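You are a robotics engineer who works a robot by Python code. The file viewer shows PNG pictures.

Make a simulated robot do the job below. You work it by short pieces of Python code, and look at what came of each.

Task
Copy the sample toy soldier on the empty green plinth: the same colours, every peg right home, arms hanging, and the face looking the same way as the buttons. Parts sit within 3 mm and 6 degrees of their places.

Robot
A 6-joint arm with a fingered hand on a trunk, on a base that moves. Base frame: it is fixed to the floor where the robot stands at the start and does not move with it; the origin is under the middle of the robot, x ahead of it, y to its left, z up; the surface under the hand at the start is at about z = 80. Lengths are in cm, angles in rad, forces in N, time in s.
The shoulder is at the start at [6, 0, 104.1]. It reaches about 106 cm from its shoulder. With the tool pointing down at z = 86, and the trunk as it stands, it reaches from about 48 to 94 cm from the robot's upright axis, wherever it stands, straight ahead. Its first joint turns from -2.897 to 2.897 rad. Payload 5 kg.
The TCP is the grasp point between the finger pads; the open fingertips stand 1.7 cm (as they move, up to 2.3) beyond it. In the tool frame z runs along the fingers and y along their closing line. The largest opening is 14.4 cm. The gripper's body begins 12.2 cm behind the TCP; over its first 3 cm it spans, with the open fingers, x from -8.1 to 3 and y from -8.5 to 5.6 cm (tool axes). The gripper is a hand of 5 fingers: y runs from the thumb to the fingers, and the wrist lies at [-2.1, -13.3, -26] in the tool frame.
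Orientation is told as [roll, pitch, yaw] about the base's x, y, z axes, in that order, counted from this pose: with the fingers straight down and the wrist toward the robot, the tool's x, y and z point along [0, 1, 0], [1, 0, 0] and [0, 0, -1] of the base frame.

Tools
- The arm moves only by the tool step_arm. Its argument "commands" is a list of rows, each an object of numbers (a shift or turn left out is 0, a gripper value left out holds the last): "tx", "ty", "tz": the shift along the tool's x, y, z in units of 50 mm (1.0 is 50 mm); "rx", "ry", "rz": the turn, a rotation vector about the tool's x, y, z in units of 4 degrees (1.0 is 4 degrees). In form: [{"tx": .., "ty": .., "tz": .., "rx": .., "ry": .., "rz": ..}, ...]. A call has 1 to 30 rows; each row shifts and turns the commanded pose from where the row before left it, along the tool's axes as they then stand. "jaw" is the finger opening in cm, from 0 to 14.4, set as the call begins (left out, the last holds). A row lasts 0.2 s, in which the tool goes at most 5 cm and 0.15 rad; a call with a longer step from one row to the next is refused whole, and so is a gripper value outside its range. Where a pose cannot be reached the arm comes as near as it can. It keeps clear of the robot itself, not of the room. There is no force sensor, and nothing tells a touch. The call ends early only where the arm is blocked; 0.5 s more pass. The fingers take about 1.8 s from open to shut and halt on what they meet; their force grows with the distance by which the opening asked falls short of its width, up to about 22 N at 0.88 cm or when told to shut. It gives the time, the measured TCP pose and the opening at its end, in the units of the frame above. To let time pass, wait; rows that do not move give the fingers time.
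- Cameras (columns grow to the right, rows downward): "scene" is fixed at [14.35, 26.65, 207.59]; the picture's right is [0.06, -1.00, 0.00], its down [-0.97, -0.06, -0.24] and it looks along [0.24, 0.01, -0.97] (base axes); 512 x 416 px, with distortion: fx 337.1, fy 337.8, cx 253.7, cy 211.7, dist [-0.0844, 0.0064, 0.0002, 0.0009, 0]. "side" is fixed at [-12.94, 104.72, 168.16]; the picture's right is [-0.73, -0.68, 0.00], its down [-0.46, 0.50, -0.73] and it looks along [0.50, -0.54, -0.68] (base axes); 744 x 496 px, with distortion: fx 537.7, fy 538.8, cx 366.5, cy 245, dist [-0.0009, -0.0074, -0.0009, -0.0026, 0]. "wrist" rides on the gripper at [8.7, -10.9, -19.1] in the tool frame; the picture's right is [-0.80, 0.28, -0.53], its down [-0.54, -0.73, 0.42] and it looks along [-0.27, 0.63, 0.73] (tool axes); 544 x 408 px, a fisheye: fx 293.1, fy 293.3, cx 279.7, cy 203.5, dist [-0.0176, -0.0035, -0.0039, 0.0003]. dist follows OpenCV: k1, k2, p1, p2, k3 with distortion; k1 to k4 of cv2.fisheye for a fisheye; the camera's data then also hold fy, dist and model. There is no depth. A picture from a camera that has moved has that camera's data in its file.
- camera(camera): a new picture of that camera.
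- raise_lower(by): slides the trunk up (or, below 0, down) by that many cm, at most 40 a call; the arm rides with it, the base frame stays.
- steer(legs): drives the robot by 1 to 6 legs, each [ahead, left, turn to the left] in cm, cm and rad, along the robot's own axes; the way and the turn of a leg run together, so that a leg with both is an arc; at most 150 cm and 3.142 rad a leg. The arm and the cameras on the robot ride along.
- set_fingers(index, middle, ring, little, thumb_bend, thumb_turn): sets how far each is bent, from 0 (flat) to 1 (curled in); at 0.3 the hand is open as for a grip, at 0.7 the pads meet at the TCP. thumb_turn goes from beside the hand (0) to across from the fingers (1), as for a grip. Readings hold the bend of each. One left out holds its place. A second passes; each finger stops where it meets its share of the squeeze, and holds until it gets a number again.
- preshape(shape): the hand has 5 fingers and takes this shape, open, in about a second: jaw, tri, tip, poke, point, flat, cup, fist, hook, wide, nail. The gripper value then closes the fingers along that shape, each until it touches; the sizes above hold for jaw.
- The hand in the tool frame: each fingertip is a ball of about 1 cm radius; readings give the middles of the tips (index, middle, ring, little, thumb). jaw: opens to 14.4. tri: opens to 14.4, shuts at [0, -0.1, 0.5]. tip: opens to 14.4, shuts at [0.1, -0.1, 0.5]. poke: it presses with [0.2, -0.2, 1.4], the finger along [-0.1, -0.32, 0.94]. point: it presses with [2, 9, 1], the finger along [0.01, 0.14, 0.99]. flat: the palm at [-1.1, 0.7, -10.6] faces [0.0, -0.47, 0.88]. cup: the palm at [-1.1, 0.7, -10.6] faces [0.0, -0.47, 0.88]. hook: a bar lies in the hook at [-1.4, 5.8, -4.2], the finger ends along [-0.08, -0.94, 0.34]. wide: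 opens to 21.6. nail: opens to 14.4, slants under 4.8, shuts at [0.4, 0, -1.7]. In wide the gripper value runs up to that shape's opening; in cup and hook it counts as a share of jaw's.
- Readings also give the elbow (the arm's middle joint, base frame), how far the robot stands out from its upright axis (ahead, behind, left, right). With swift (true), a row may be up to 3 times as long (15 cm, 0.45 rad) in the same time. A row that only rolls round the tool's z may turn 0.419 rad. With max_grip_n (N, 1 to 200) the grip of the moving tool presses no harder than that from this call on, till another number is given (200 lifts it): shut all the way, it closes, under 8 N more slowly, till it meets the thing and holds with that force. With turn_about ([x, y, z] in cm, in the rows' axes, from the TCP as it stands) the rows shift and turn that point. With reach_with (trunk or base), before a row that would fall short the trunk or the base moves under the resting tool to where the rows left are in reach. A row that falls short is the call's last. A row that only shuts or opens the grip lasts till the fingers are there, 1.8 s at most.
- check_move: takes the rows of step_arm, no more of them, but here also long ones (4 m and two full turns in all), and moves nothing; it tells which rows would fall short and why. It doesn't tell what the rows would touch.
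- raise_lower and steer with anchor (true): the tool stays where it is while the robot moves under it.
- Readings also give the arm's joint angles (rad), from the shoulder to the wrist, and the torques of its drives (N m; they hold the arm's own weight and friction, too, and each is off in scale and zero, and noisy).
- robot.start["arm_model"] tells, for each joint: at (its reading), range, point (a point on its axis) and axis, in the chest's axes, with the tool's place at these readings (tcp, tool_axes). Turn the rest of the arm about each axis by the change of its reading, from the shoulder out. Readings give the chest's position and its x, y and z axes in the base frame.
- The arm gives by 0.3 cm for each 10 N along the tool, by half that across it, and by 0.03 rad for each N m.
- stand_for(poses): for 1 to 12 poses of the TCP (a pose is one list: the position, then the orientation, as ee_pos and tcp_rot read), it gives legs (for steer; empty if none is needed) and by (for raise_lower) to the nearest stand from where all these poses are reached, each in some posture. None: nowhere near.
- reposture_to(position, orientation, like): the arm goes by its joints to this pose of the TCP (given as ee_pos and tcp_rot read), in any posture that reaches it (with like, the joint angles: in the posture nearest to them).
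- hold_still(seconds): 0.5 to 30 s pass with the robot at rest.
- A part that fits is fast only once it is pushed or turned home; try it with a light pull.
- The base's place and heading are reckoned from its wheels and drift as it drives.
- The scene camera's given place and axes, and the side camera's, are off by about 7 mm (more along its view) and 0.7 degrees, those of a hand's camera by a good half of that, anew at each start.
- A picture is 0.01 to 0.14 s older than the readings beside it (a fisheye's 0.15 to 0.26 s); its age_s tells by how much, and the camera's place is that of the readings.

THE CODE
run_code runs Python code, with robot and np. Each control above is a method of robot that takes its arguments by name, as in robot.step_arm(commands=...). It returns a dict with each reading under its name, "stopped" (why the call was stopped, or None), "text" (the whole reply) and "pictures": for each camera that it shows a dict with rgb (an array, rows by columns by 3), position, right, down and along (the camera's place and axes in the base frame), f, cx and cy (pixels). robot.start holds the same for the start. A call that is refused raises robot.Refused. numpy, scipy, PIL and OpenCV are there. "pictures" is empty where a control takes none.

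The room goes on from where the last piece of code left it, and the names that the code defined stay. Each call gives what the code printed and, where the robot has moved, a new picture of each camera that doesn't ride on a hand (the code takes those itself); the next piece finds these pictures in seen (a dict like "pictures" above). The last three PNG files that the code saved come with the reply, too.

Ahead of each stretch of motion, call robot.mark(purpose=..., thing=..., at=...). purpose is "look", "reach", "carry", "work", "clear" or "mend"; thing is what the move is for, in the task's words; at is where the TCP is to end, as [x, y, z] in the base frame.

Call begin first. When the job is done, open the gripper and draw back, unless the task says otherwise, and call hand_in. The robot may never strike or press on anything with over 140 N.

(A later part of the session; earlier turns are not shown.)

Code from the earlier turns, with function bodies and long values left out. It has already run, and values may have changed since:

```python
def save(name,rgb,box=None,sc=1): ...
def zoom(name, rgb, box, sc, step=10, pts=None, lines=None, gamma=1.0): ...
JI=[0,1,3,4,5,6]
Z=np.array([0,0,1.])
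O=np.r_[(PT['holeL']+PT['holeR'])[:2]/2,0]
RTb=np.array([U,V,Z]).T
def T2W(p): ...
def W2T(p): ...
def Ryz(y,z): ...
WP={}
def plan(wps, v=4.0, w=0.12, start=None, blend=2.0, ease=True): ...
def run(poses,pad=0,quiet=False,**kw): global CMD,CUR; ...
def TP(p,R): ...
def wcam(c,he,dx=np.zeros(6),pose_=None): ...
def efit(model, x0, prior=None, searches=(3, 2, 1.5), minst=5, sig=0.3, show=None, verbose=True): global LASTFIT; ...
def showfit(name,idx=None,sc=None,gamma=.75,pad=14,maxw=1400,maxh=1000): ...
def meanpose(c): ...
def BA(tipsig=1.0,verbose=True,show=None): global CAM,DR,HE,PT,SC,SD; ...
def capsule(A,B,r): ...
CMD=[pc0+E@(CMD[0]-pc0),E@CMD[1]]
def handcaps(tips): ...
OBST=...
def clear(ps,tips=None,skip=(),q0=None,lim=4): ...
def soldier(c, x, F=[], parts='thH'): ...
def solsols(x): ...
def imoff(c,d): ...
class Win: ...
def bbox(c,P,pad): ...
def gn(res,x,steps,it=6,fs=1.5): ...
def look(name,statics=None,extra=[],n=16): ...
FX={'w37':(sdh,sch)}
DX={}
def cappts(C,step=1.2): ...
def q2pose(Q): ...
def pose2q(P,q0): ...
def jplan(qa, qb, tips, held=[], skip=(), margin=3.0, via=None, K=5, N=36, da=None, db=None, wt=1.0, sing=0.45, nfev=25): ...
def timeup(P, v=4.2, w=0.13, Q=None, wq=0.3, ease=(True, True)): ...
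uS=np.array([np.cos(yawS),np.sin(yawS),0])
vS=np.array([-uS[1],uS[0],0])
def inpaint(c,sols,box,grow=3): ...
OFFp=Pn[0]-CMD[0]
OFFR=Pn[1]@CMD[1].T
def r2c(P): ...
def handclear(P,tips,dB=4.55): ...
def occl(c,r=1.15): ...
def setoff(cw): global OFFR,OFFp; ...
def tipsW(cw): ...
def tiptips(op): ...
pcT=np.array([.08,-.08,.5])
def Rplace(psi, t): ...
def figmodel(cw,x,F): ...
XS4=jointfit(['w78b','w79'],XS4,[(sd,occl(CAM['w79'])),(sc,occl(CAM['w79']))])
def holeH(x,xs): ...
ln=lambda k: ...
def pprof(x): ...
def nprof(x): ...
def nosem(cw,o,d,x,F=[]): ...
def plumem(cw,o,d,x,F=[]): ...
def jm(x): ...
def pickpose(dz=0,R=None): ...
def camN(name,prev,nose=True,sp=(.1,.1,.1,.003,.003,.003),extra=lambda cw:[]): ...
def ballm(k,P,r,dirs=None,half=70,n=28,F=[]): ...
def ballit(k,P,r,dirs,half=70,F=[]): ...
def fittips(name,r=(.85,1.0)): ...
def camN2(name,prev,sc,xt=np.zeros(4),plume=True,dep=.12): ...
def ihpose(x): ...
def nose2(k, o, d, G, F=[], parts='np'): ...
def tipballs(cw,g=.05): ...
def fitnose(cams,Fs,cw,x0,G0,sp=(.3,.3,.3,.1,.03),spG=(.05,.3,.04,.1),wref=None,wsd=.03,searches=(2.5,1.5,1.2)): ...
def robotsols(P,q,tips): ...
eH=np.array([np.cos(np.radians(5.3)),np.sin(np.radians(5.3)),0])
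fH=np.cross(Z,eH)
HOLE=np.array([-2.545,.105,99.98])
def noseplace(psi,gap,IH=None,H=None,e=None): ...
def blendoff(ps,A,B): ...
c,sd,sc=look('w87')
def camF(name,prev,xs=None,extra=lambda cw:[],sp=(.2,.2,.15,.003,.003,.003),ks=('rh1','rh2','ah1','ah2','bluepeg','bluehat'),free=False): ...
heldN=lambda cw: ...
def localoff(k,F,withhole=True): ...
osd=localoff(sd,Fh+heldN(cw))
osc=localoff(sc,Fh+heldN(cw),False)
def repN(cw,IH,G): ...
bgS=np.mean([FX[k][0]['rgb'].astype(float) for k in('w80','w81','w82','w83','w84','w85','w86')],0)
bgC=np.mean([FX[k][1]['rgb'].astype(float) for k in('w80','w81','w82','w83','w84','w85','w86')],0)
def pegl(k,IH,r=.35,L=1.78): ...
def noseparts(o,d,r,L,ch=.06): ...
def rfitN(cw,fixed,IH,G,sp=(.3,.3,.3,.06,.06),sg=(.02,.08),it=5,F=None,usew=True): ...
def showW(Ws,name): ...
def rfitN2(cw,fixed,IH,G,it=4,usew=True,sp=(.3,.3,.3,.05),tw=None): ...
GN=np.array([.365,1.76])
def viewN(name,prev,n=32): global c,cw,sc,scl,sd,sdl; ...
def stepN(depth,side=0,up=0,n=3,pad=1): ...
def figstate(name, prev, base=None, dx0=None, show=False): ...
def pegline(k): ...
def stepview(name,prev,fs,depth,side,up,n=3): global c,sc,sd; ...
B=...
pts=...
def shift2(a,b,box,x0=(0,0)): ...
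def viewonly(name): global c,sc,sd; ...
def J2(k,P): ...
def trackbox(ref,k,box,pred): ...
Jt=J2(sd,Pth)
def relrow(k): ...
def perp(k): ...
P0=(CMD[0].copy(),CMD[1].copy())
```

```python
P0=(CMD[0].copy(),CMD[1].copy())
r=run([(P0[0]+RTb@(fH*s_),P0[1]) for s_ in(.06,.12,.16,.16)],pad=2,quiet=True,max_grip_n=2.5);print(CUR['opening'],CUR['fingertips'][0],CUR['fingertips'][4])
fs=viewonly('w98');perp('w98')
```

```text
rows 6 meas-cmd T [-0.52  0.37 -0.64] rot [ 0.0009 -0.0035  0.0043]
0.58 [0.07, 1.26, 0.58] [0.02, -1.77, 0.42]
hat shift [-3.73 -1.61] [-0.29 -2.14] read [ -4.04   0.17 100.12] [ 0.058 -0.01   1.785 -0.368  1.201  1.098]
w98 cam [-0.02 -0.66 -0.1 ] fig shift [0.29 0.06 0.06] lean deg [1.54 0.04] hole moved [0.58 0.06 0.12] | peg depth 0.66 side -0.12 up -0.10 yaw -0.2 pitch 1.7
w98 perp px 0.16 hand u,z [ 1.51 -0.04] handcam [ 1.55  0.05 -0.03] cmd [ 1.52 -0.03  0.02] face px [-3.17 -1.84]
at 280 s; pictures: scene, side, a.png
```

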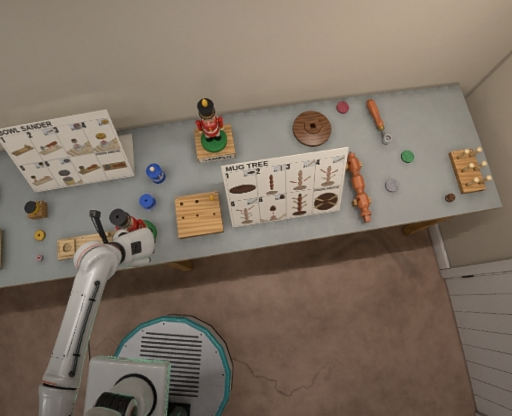

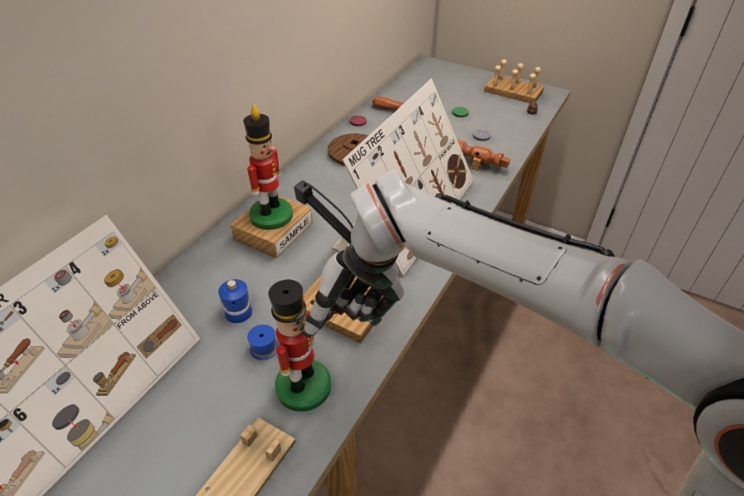

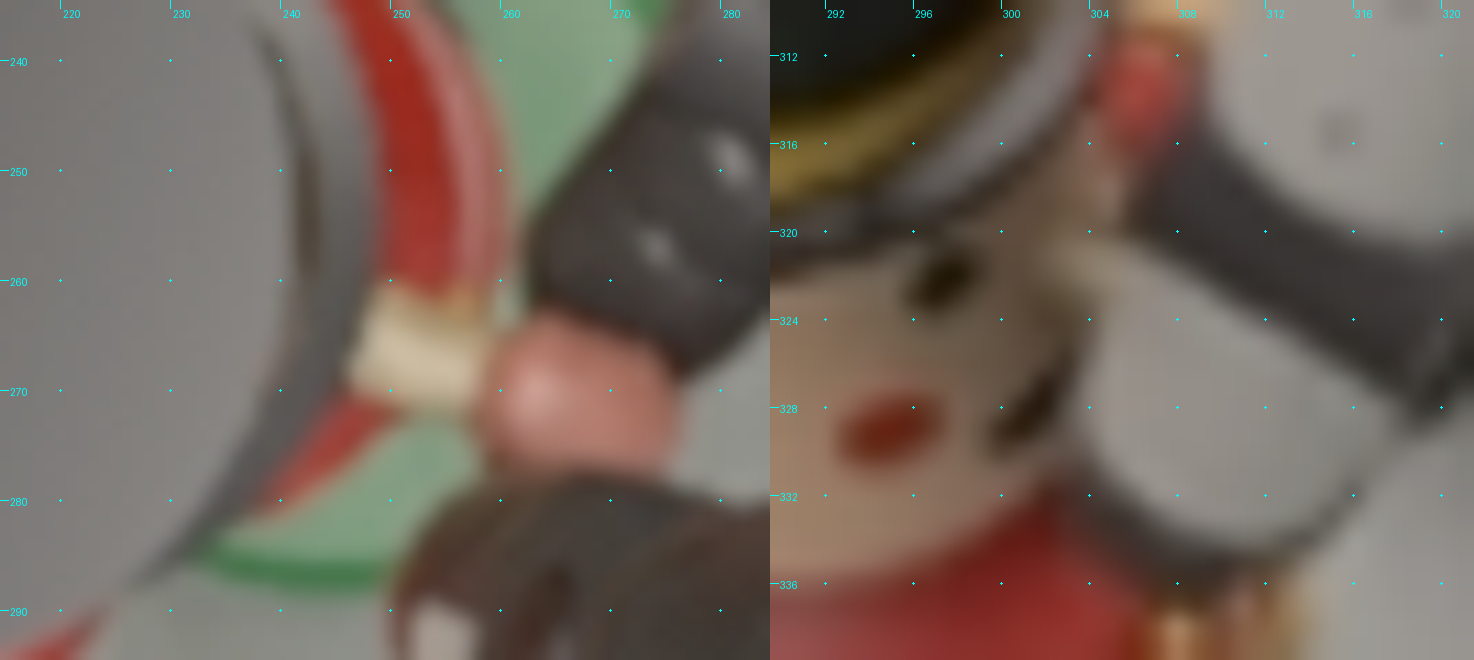

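```python
robot.mark(purpose='clear',thing='nose',at=[float(v) for v in CMD[0]-RTb@(eH*.5)])
P0=(CMD[0].copy(),CMD[1].copy())
r=run([(P0[0]+RTb@(-eH*.48*f-Z*.04*f+fH*.04*f),P0[1]) for f in(.25,.55,.8,1)],pad=2,quiet=True);print(CUR['opening'])
fs=viewonly('w99');perp('w99')
```

```text
rows 6 meas-cmd T [-0.53  0.26 -0.62] rot [ 0.0009 -0.0035  0.0043]
0.58
hat shift [-0.86 -0.29] [-0.05 -0.47] read [ -4.51   0.11 100.19] [ 0.059 -0.023  1.799 -0.367  1.199  1.096]
w99 cam [-0.03 -0.58 -0.15] fig shift [0.08 0.05 0.05] lean deg [ 0.24 -0.06] hole moved [0.12 0.04 0.05] | peg depth 0.64 side -0.07 up -0.03 yaw -0.2 pitch 0.3
w99 perp px 0.24 hand u,z [ 1.07 -0.04] handcam [ 1.08  0.08 -0.02] cmd [ 1.04 -0.03 -0.02] face px [-0.69 -0.42]
at 281 s; pictures: scene, side, a.png
```

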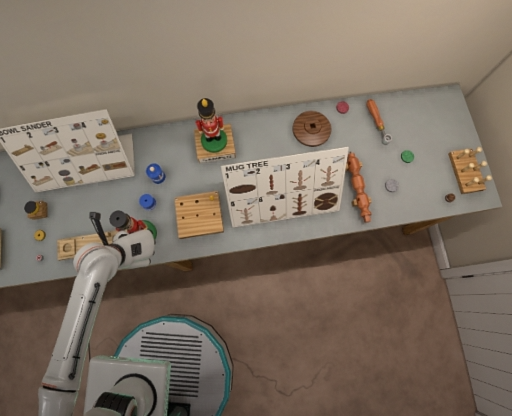

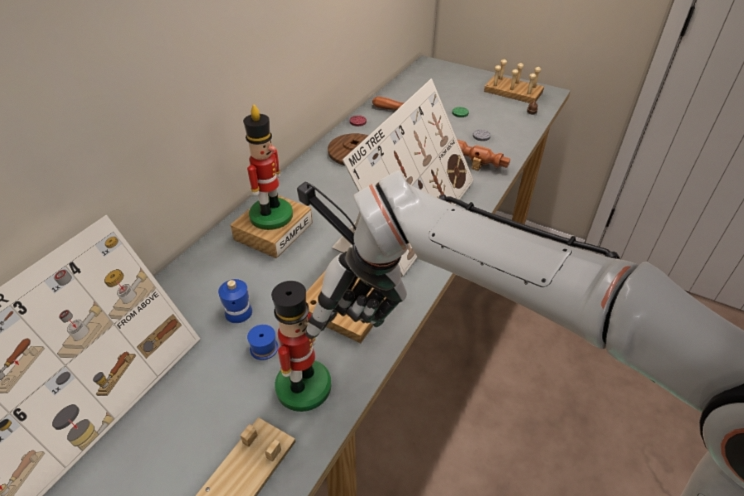

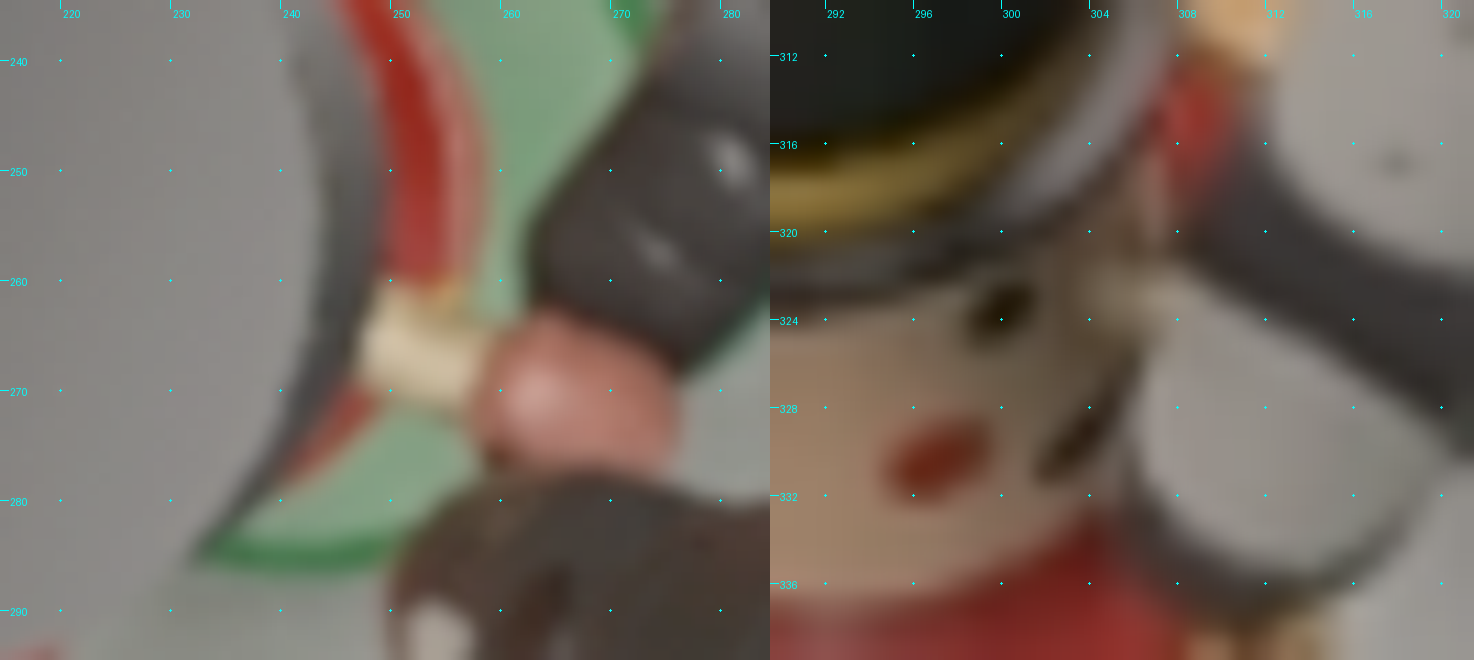

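```python
robot.mark(purpose='work',thing='nose',at=[float(v) for v in CMD[0]+RTb@(eH*.55)])
P0=(CMD[0].copy(),CMD[1].copy())
r=run([(P0[0]+RTb@(eH*f+Z*h+fH*.03),P0[1]) for f,h in((.25,.07),(.55,.1))],pad=3,quiet=True);print(CUR['opening'])
fs=viewonly('w100');perp('w100')
```

```text
rows 5 meas-cmd T [-0.48  0.28 -0.64] rot [ 0.0009 -0.0035  0.0043]
0.58
hat shift [-4.17 -1.76] [-0.38 -2.37] read [ -3.98   0.22 100.19] [ 0.056 -0.009  1.782 -0.37   1.203  1.098]
w100 cam [-0.02 -0.65 -0.11] fig shift [0.3  0.08 0.07] lean deg [1.83 0.09] hole moved [0.64 0.09 0.14] | peg depth 0.65 side -0.09 up -0.06 yaw -0.2 pitch 1.9
w100 perp px 0.11 hand u,z [1.6 0. ] handcam [1.6  0.12 0.03] cmd [1.58 0.05 0.08] face px [-3.63 -1.9 ]
at 282 s; pictures: scene, side, a.png
```

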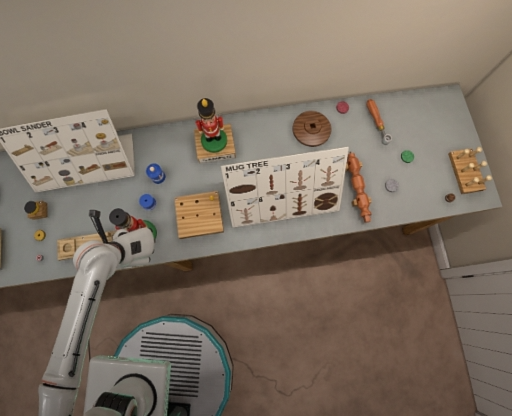

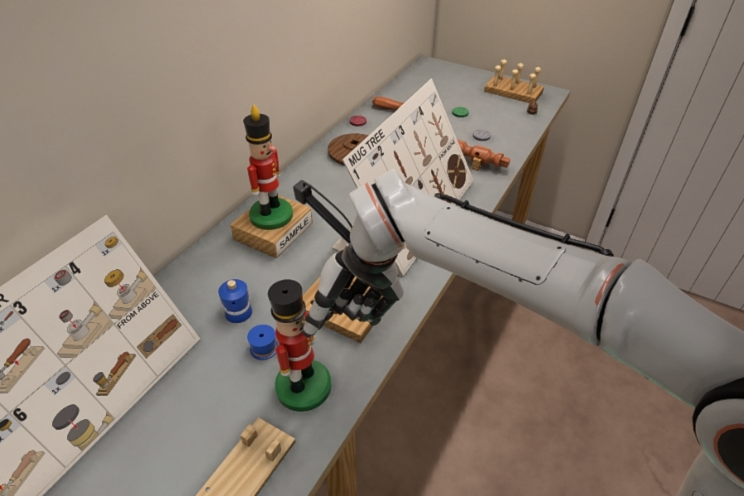

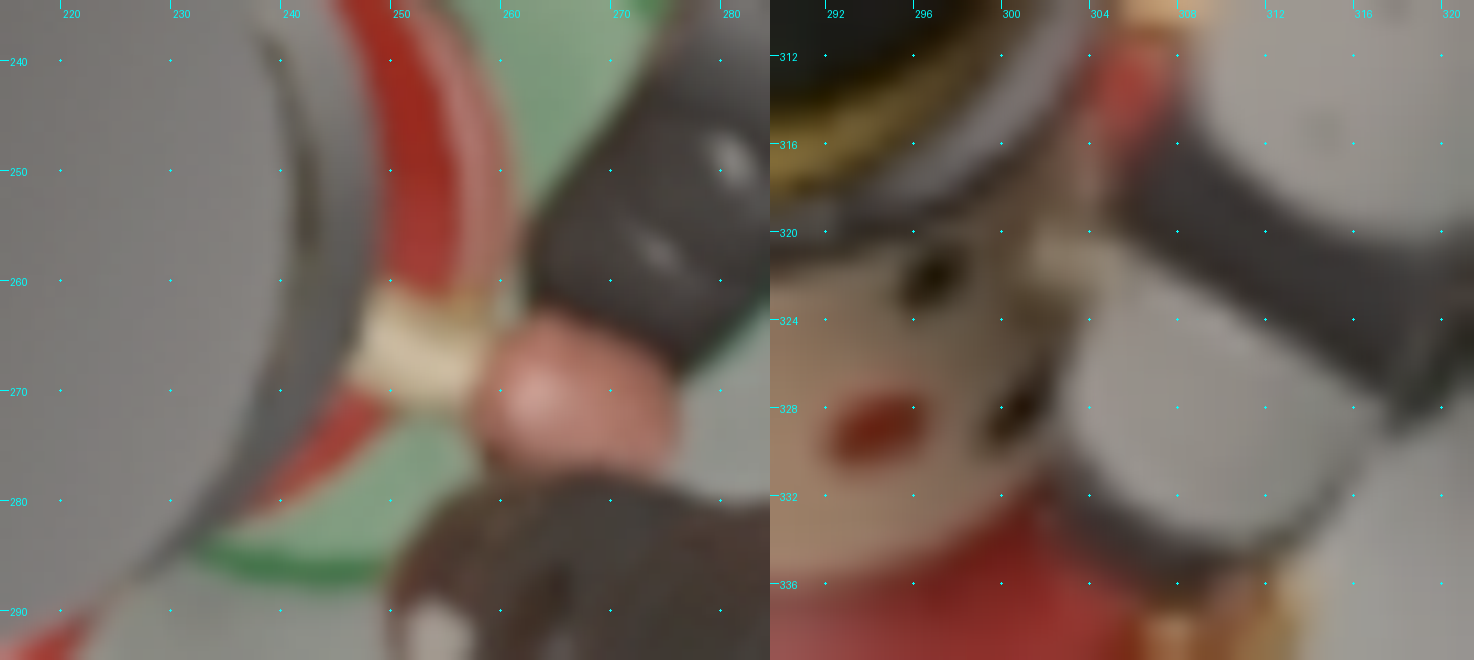

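```python
robot.mark(purpose='clear',thing='nose',at=[float(v) for v in CMD[0]-RTb@(eH*.6)])
P0=(CMD[0].copy(),CMD[1].copy())
r=run([(P0[0]+RTb@(-eH*.6*f-Z*.1*f),P0[1]) for f in(.25,.55,.8,1)],pad=1,quiet=True)
fs=viewonly('w101')
if abs(fs[0])<.14:
    r=run([tuple(CMD)]*3,jaw=2.0)
    fs=viewonly('w102');zoom('b.png',sc['rgb'],(108,215,142,245),24,step=5,gamma=.8)
```

```text
rows 5 meas-cmd T [-0.64  0.23 -0.66] rot [ 0.0009 -0.0035  0.0043]
hat shift [-0.3  -0.11] [-0.03 -0.2 ] read [ -4.67   0.17 100.06] [ 0.061 -0.026  1.803 -0.367  1.199  1.094]
w101 cam [ 0.06 -0.58 -0.1 ] fig shift [0.06 0.07 0.03] lean deg [-0.01 -0.18] hole moved [0.06 0.03 0.03] | peg depth 0.64 side -0.03 up -0.07 yaw -0.2 pitch 0.2
t 284.8 stop None pos [29.81, 70.72, 100.05] T [ -4.76   0.01 100.05] rot [0.388, 0.521, -1.244] open 1.76
  q [0.059, -0.026, 0.0, 1.803, -0.367, 1.199, 1.094] tau [0.66, -18.93, 0.09, -15.84, -0.28, -1.25, 0.08] chest [-31.32, 69.24, 96.03]
  bend [0.63, 0.93, 0.95, 0.96, 0.65, 1.0] tips [[0.03, 2.09, 0.55], [-1.24, -0.46, -6.79], [-3.48, -0.99, -7.81], [-5.19, -1.1, -8.78], [0.01, -2.11, 0.49]]
  rows 3 meas-cmd T [-0.64  0.24 -0.65] rot [ 0.0009 -0.0035  0.0043]
hat shift [-0.28 -0.15] [ 0.03 -0.19] read [ -4.67   0.18 100.08] [ 0.059 -0.026  1.803 -0.367  1.199  1.094]
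w102 cam [ 0.04 -0.63 -0.07] fig shift [0.07 0.07 0.02] lean deg [-0.06 -0.21] hole moved [0.06 0.03 0.02] | peg depth 0.61 side -0.05 up -0.03 yaw -0.2 pitch 0.1
at 285 s; pictures: scene, side, a.png, b.png
```

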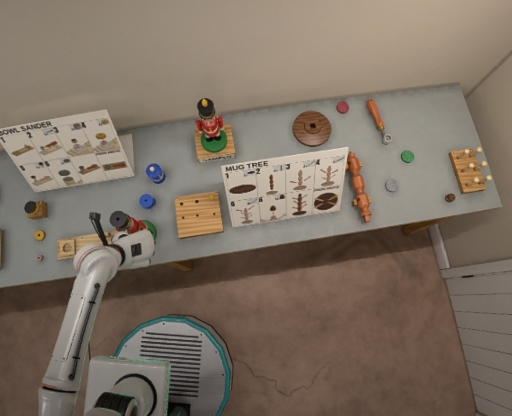

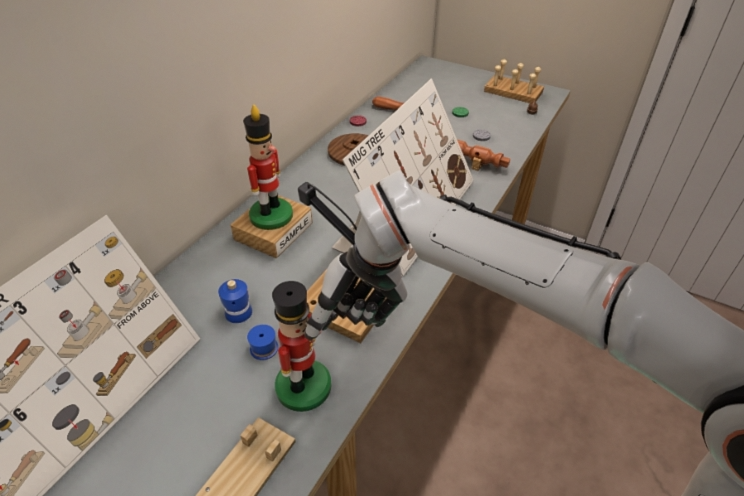

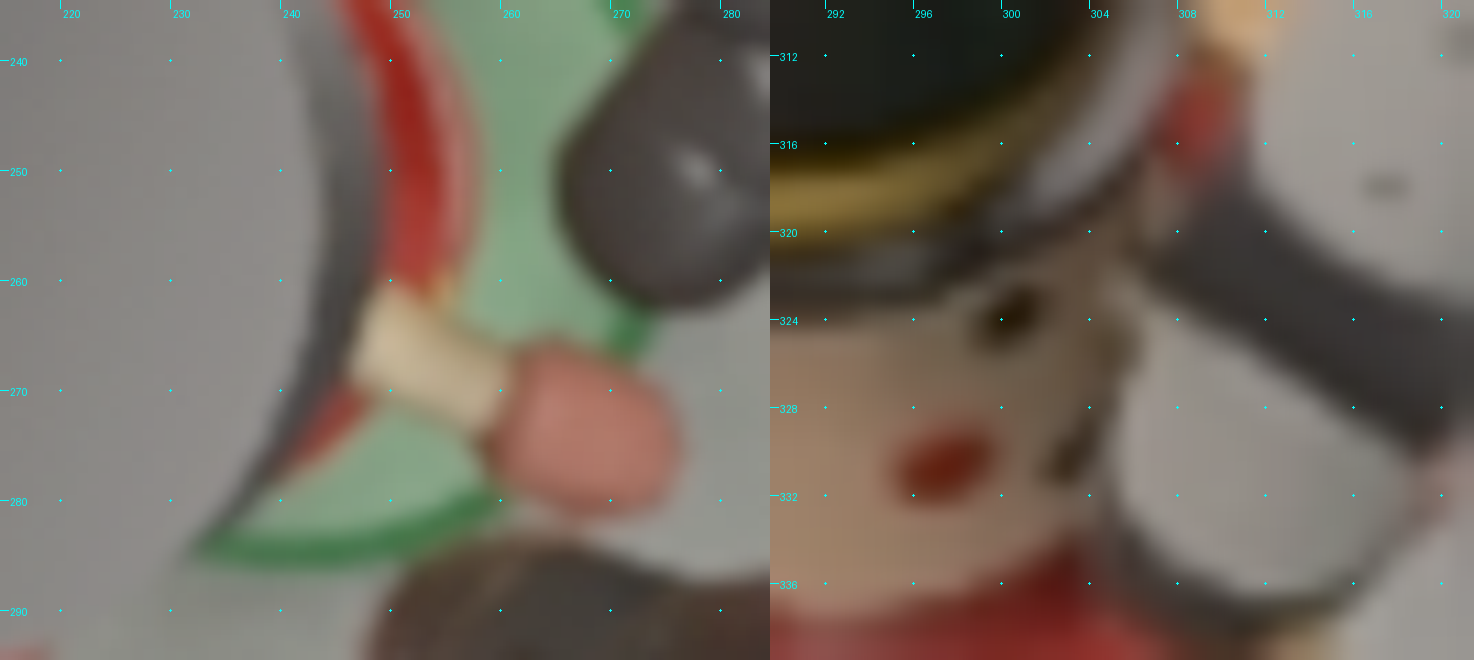

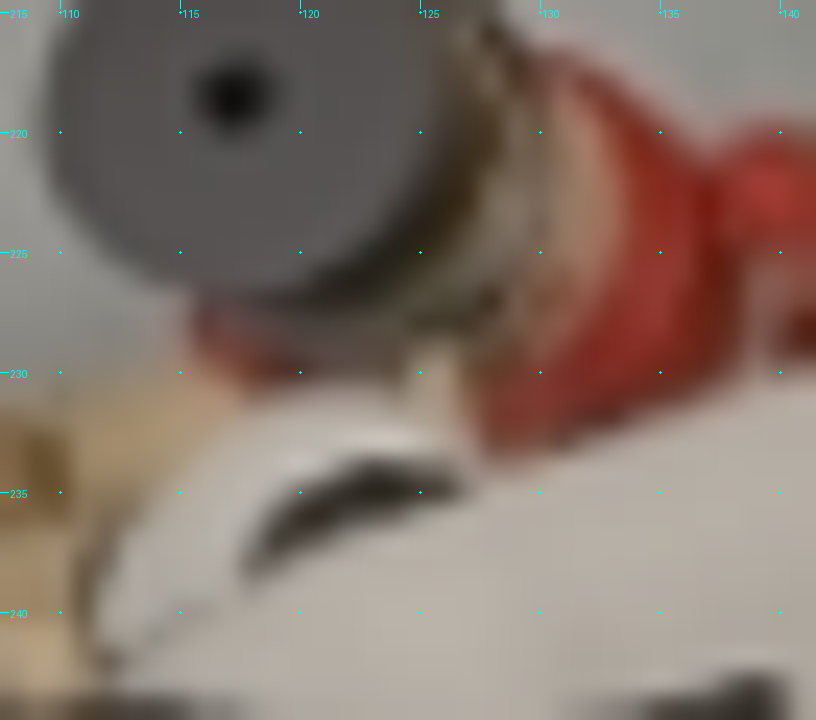

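```python
HOLE2=HOLE+[.05,0.0,0]
def freenose(x):
    # x: depth, side, up at the mouth, yaw, droop; returns base centre and direction toward the peg tip (base frame)
    d=eH*np.cos(x[3])*np.cos(x[4])+fH*np.sin(x[3])*np.cos(x[4])+Z*np.sin(x[4]);m=HOLE2+fH*x[1]+Z*x[2];return T2W(m-d*(GN[1]-x[0])),RTb@d
def rfitF(views,x0,sp=(.3,.06,.06,.2,.3),it=6,xs=None):
    o,d=freenose(x0);nr=[p[0] for p in noseparts(o,d,.38,GN[1])];SS=solsols(XS4 if xs is None else xs);Ws=[];sgs=[]
    for k,bg,F in views:
        if bg is None:
            box=bbox(k,[o-d*1.4,o+d*1.1],14);Ws.append(Win(k,inpaint(k,nr,box,3),box,SS[1:3],F,near=nr,ss=3));sgs.append((.75,1.4,6))
        else: Ws.append(Win(k,bg,bbox(k,[o-d*1.4,o+d*1.1],9),SS,F,near=nr,ss=6));sgs.append((.6,1.25,3))
    parts=lambda x:noseparts(*freenose(x),GN[0],GN[1]);x0=np.array(x0,float)
    x,s=gn(lambda x:np.concatenate([W.res(parts(x),g[:2])/g[2] for W,g in zip(Ws,sgs)]+[np.tile((x-x0)/np.array(sp),4)]),x0,[.03]*3+[.015]*2,it=it)
    o,d=freenose(x);tip=W2T(o-d*1.39)-HOLE2
    print('rms',[W.res(parts(x),g[:2],keep=True).std().round(2) for W,g in zip(Ws,sgs)],'depth %.2f side %.2f up %.2f yaw %.1f droop %.1f'%(*x[:3],*np.degrees(x[3:])),'sd',s.round(3),'| nose end: out %.2f side %.2f up %.2f'%(-tip@eH,tip@fH,tip[2]));return x,Ws
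cw=CAM['w102'];XS5=XS4.copy();XS5[:2]+=[.05,.02]
xf,Ws=rfitF([(cw,None,tipballs(cw,.1))],[.55,0,0,-.14,.25],xs=XS5);showW(Ws,'a.png')
def Rhead(beta,e=None):
    e=eH if e is None else e;b=np.radians(beta);return Ryz(e,np.cos(b)*np.cross(Z,e)-np.sin(b)*Z)
hc=HOLE2+eH*2.42;qn=np.array(CUR['joint angles'])
for beta in(10,20,30,40,50,60):
    R=Rhead(beta);P=TP(hc-eH*1.3-R@pcT,R);q=pose2q(P,qn);print(beta,q[JI].round(2),[handclear(P,tiptips(op),3.8) for op in(9.5,)],'closed',handclear(TP(hc-eH*.7-R@pcT,R),tiptips(6.9),3.8)[:2])
print(qn[JI])
```

```text
rms [np.float64(6.1)] depth 0.46 side -0.03 up -0.01 yaw -5.6 droop 4.5 sd [0.01  0.023 0.049 0.014 0.025] | nose end: out 2.67 side 0.23 up -0.22
10 [ 0.47  0.64  1.53  0.76  1.94 -1.34] [(np.float64(1.18), array([0.1, 5.7, 0.6]), array([5.42, 0.9 ]))] closed (np.float64(0.48), array([0.1, 4.4, 0.6]))
20 [ 0.46  0.56  1.53  0.71  1.82 -1.31] [(np.float64(1.18), array([0.1, 5.7, 0.6]), array([5.42, 1.51]))] closed (np.float64(0.48), array([0.1, 4.4, 0.6]))
30 [ 0.44  0.48  1.53  0.66  1.71 -1.28] [(np.float64(1.18), array([0.1, 5.7, 0.6]), array([5.41, 2.24]))] closed (np.float64(0.48), array([0.1, 4.4, 0.6]))
40 [ 0.41  0.41  1.55  0.61  1.58 -1.24] [(np.float64(1.09), array([-1.2,  3.4, -4.6]), array([5.41, 3.1 ]))] closed (np.float64(0.48), array([0.1, 4.4, 0.6]))
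50 [ 0.37  0.33  1.57  0.55  1.45 -1.19] [(np.float64(0.89), array([-1.2,  3.4, -4.6]), array([5.4 , 4.02]))] closed (np.float64(0.48), array([0.1, 4.4, 0.6]))
60 [ 0.32  0.25  1.6   0.48  1.32 -1.13] [(np.float64(0.34), array([-1.2,  1.9, -5.4]), array([5.4 , 4.95]))] closed (np.float64(0.48), array([0.1, 4.4, 0.6]))
[ 0.059 -0.026  1.803 -0.367  1.199  1.094]
at 285 s; pictures: a.png
```

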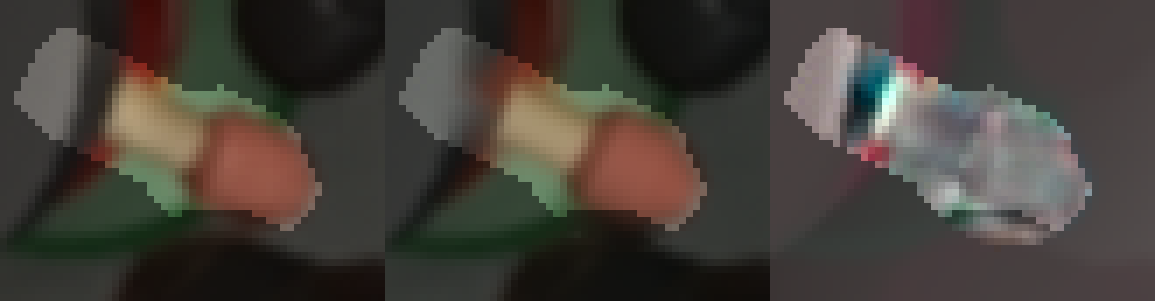

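```python
del OBST['nose']
def segd(P,A,B): 
    t=np.clip((P-A)@(B-A)/((B-A)@(B-A)),0,1);return np.linalg.norm(P-A-t[:,None]*(B-A),axis=1)
OBST['noseon']=lambda P: segd(P,HOLE2,HOLE2-eH*2.2+fH*.2-Z*.5)-.75
setoff(cw);OFFa=(OFFp.copy(),OFFR.copy());OFFb=(RTb@np.array([-.45,-.42,-.55]),OFFR.copy())
BETA=35;Rh=Rhead(BETA);Ph0=TP(hc-eH*1.45-Rh@pcT-Rh[:,2]*3.2-Z*.25,Rh)
Pr=(cw['tp']+RTb@(-eH*2.3+Z*.15),cw['tR'])
qa=pose2q(Pr,qn);qh0=pose2q(Ph0,[.43,.44,0,1.54,.63,1.65,-1.26])
Q=jplan(qa,qh0,tiptips(9),margin=2.0,da=RTb@np.array([-.55,-.8,.25]),db=RTb@Rh[:,2],nfev=40);P_=q2pose(Q);ps=timeup(P_,Q=Q,v=3.5,w=.135,ease=(False,True))
for i,P in enumerate(ps):
    op=min(9,3.2+1.0*i);H,r_=cappts(handcaps(tiptips(9)),.5);X=((P[0]+H@P[1].T)-O)@RTb;H2,r2=cappts(handcaps(tiptips(3.2)),.5);X2=((P[0]+H2@P[1].T)-O)@RTb
    print(i,W2T(P[0]).round(1),handclear(P,tiptips(9),3.8)[0],handclear(P,tiptips(op),3.8)[0],'nose %.1f %.1f'%((OBST['noseon'](X)-r_).min(),(OBST['noseon'](X2)-r2).min()))
pc=blendoff(ps,OFFa,OFFb);_=clear(pc,tiptips(9),skip=('soldier',))
```

```text
real-cmd [-0.64 -0.22 -0.7 ] [ 0.0029 -0.003   0.0009]
cost 3.5 len 9 turn 1.58 min|q6| 1.15 {'soldier': (1.1, 299), 'armB': (2.0, 125), 'noseon': (2.8, 299)}
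0 [ -6.9  -0.8 100.3] 3.69 3.21 nose 4.0 1.5
1 [ -6.4  -1.2 100.7] 3.07 2.68 nose 3.9 1.3
2 [ -5.7  -1.7 101.1] 2.64 2.16 nose 4.0 1.5
3 [ -5.   -2.1 101.5] 2.43 1.83 nose 4.0 1.7
4 [ -4.3  -2.5 101.8] 2.19 1.74 nose 4.0 1.8
5 [ -3.7  -2.9 102.1] 2.12 1.89 nose 3.9 2.0
6 [ -3.1  -3.2 102.3] 2.17 2.17 nose 3.8 2.3
7 [ -2.5  -3.5 102.5] 2.28 2.28 nose 3.7 2.5
8 [ -2.   -3.8 102.6] 2.27 2.27 nose 3.7 2.7
9 [ -1.5  -4.  102.7] 2.35 2.35 nose 3.6 2.8
10 [ -1.1  -4.  102.6] 2.23 2.23 nose 3.4 2.7
11 [ -1.1  -3.4 102.1] 1.58 1.58 nose 2.8 2.1
12 [ -1.2  -2.9 101.8] 1.1 1.1 nose 2.4 1.5
end q [ 0.44  0.48  1.44  0.59  1.71 -1.23] max step [0.07 0.06 0.04 0.11 0.08 0.22] min|q6| 1.18 err 0.0000 
  clear: {'armB': (1.8, 'row3', 'finger'), 'noseon': (2.1, 'row12', 'thumb1')}
at 285 s; pictures: none, as the robot has not moved
```

```python
robot.mark(purpose='clear',thing='nose',at=[float(v) for v in r2c(Pr)[0]])
r=run(plan([r2c(Pr)],v=1.0,ease=False),quiet=True,jaw=4.0,max_grip_n=200)
robot.mark(purpose='reach',thing='nose',at=[float(v) for v in (Ph0[0]+Ph0[1][:,2]*3.2-OFFb[0])])
r=run(pc,pad=1,jaw=9.2)
c,sd,sc=look('w103',n=32);meanpose(c)
save('a.png',c['rgb'],(140,140,400,400),4)
zoom('b.png',sd['rgb'],(265,270,345,350),11,step=10,gamma=.8)
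zoom('c.png',sc['rgb'],(100,205,150,255),18,step=10,gamma=.8)
```

```text
rows 3 meas-cmd T [-0.44  0.52 -0.64] rot [ 0.003  -0.0042  0.0028]
t 289.7 stop None pos [33.61, 69.56, 101.82] T [ -1.3   -1.95 101.82] rot [0.954, 0.003, 0.31] open 9.1
  q [0.454, 0.45, 0.0, 1.487, 0.6, 1.693, -1.248] tau [0.49, -28.4, -0.03, -14.07, 2.96, 1.95, -0.01] chest [-31.27, 69.2, 96.03]
  bend [0.44, 0.93, 0.95, 0.96, 0.45, 0.99] tips [[0.0, 5.63, 0.5], [-1.33, -0.61, -6.65], [-3.48, -0.99, -7.81], [-5.19, -1.1, -8.78], [-0.01, -5.7, 0.44]]
  rows 14 meas-cmd T [-0.59  0.49 -0.52] rot [-0.0033 -0.0006 -0.0015]
at 290 s; pictures: scene, side, a.png, b.png, c.png
```

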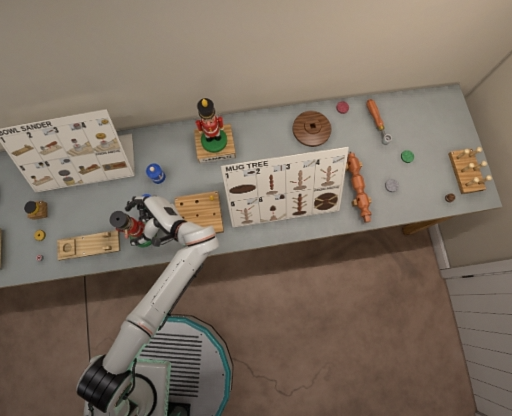

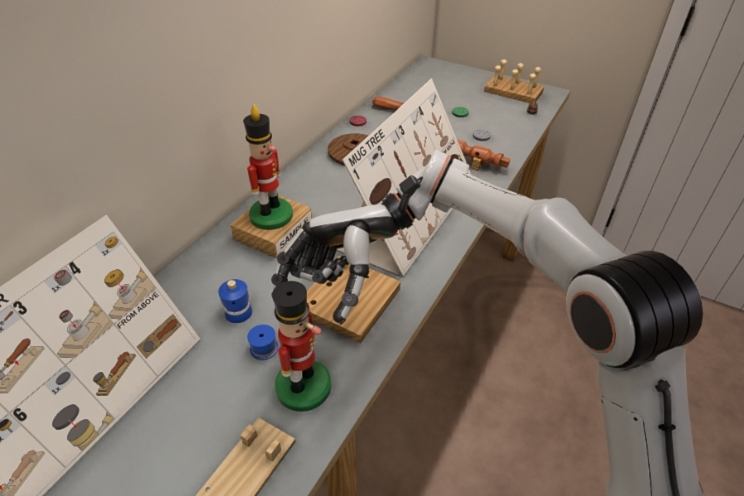

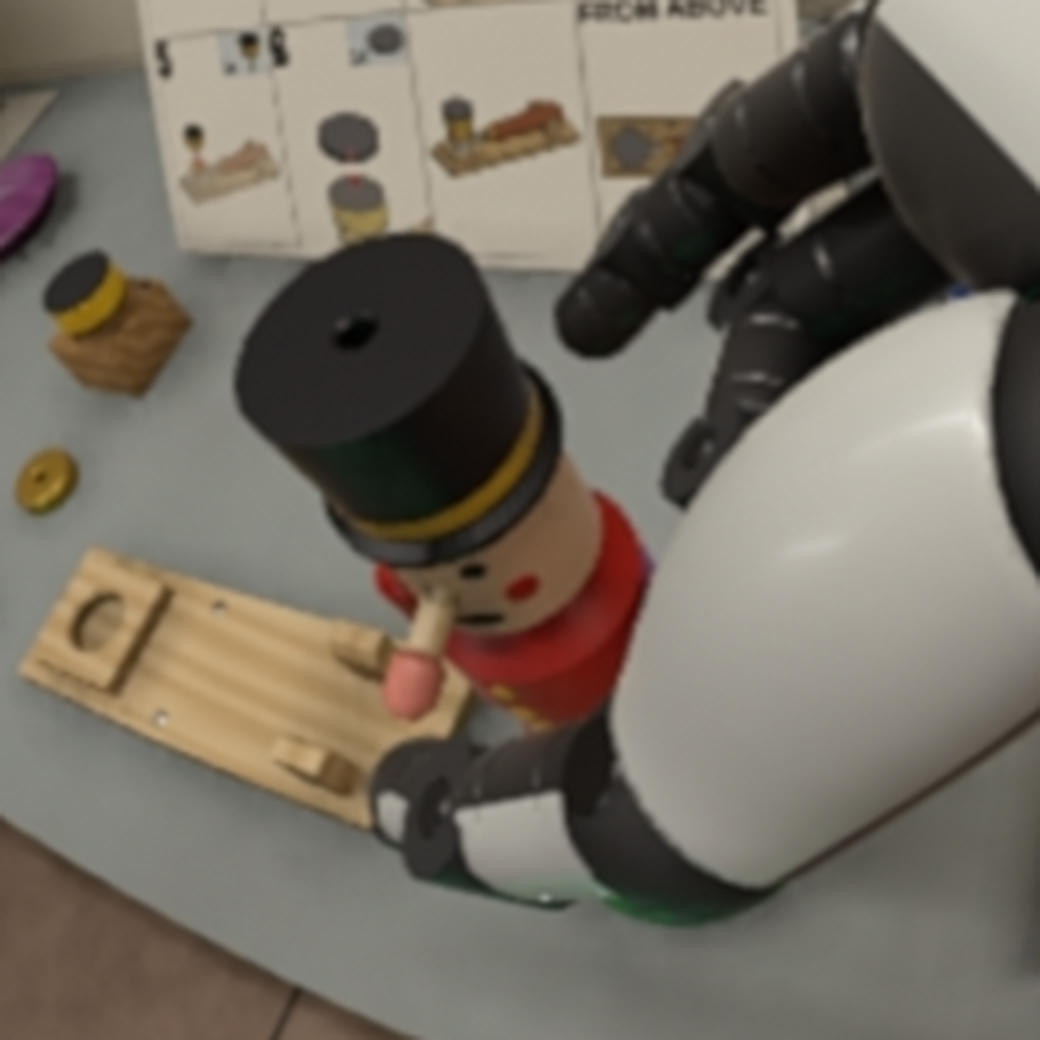

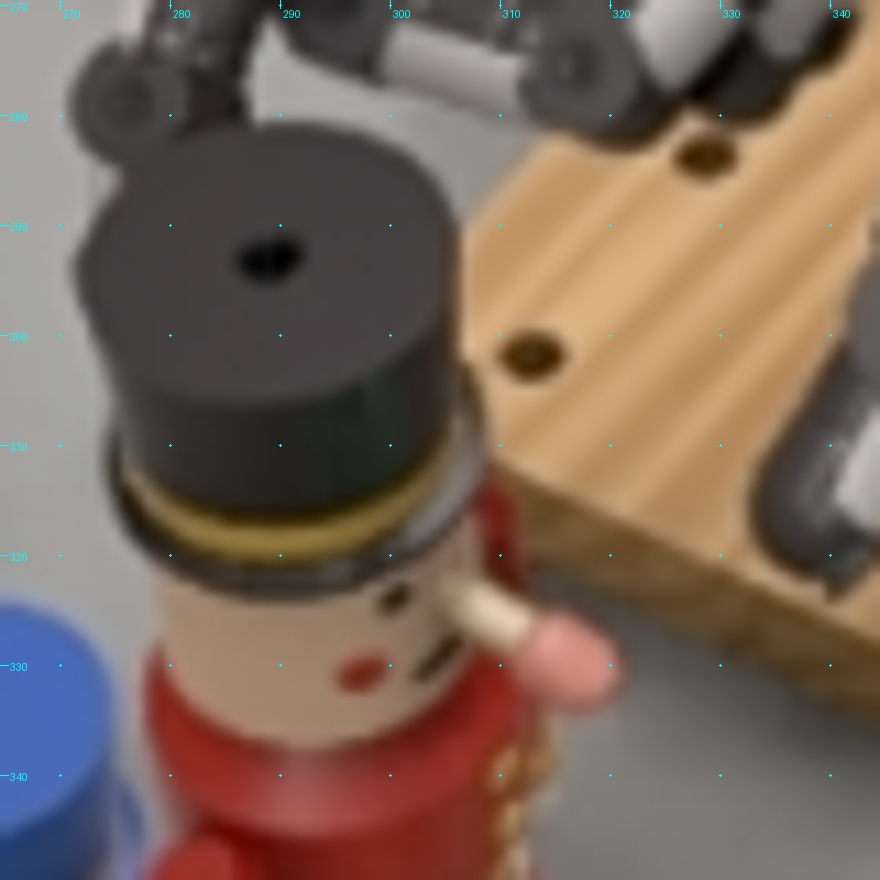

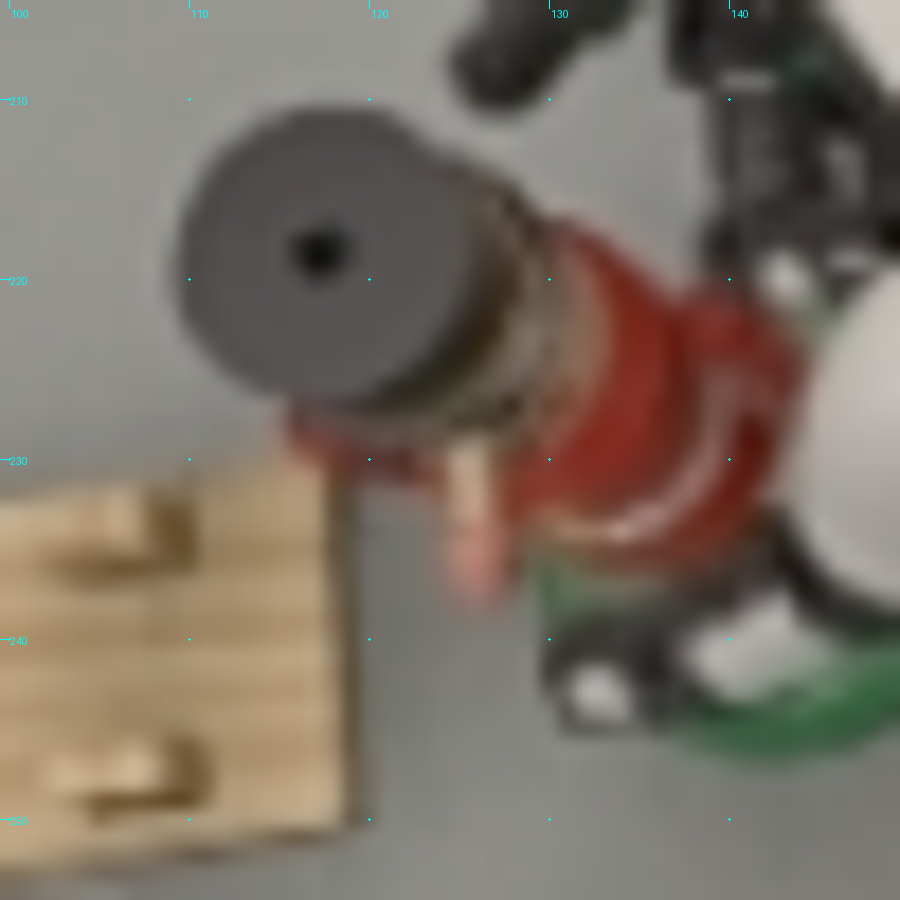

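```python
noseF=[capsule(T2W(HOLE2),T2W(HOLE2-eH*2.3+fH*.2-Z*.3),.8)]
def camG(name,prev,xs,sp=(.2,.2,.12,.002,.002,.002),extra=[],parts='tH',searches=(5,3,1.5,1.2)):
    c0=WP[name];meanpose(c0);x0=DX[prev] if isinstance(prev,str) else prev
    arms=[capsule(T2W(xs[:3]+Z*6.3+vS*s*3.8),T2W(xs[:3]+Z*.2+vS*s*3.8-uS*(.7 if s<0 else 0)),1.1) for s in(1,-1)]
    def m(x):
        cw=wcam(c0,HE,x);return soldier(cw,xs,occl(cw,1.1)+arms+extra,parts)
    x,s=efit(m,x0,prior=lambda x:np.tile((x-x0)/np.array(sp),4),searches=searches,minst=3);DX[name]=x;cw=CAM[name]=wcam(c0,HE,x)
    print(name,'TCP',W2T(cw['tp']).round(3),'-cmd',(RTb.T@(cw['tp']-c0['cmd'][0])).round(2));return cw
sdl=imoff(sd,osd);scl=imoff(sc,osc);cw0=wcam(c,HE,DX['w79']);Fh=occl(cw0,1.15)
def mfix(x):
    x2=XS4.copy();x2[:2]+=x[:2];x2[3:5]+=x[2:4];return soldier(sdl,x2,Fh+noseF,'tH')+soldier(scl,x2,Fh+noseF,'tH')
x,s=efit(mfix,np.zeros(4),prior=lambda x:np.tile(x/np.array([.1,.1,.002,.002]),4),searches=(1.5,1.2),minst=3);XS5=XS4.copy();XS5[:2]+=x[:2];XS5[3:5]+=x[2:4]
cw=camG('w103','w79',XS5,extra=noseF);showfit('b.png',sc=5)
Fh=occl(cw,1.05);c102=CAM['w102']
xf,Ws=rfitF([(cw,None,Fh),(sdl,bgS,Fh),(scl,bgC,Fh),(c102,None,tipballs(c102,.1))],[.5,0,0,-.1,.15],xs=XS5,it=8);showW(Ws,'a.png')
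for t in tipsW(cw): d=W2T(t)-HOLE2;print('tip: along %.2f side %.2f up %.2f'%(d@eH,d@fH,d[2]))
```

```text
n 672 med|r| px 0.18 x [0.016 0.029 0.002 0.004] sd [0.024 0.025 0.002 0.002]
n 238 med|r| px 0.18 x [ 0.258 -0.485 -0.004 -0.003  0.003 -0.001] sd [0.015 0.028 0.03  0.004 0.002 0.002]
w103 TCP [ -1.201  -2.488 101.774] -cmd [-0.49 -0.05 -0.56]
rms [np.float64(8.16), np.float64(6.65), np.float64(4.86), np.float64(6.1)] depth 0.42 side 0.01 up -0.13 yaw -4.7 droop 10.0 sd [0.007 0.011 0.014 0.007 0.009] | nose end: out 2.68 side 0.23 up -0.60
tip: along 6.68 side -2.31 up 1.47
tip: along -4.65 side -2.33 up 1.57
at 290 s; pictures: b.png, a.png
```

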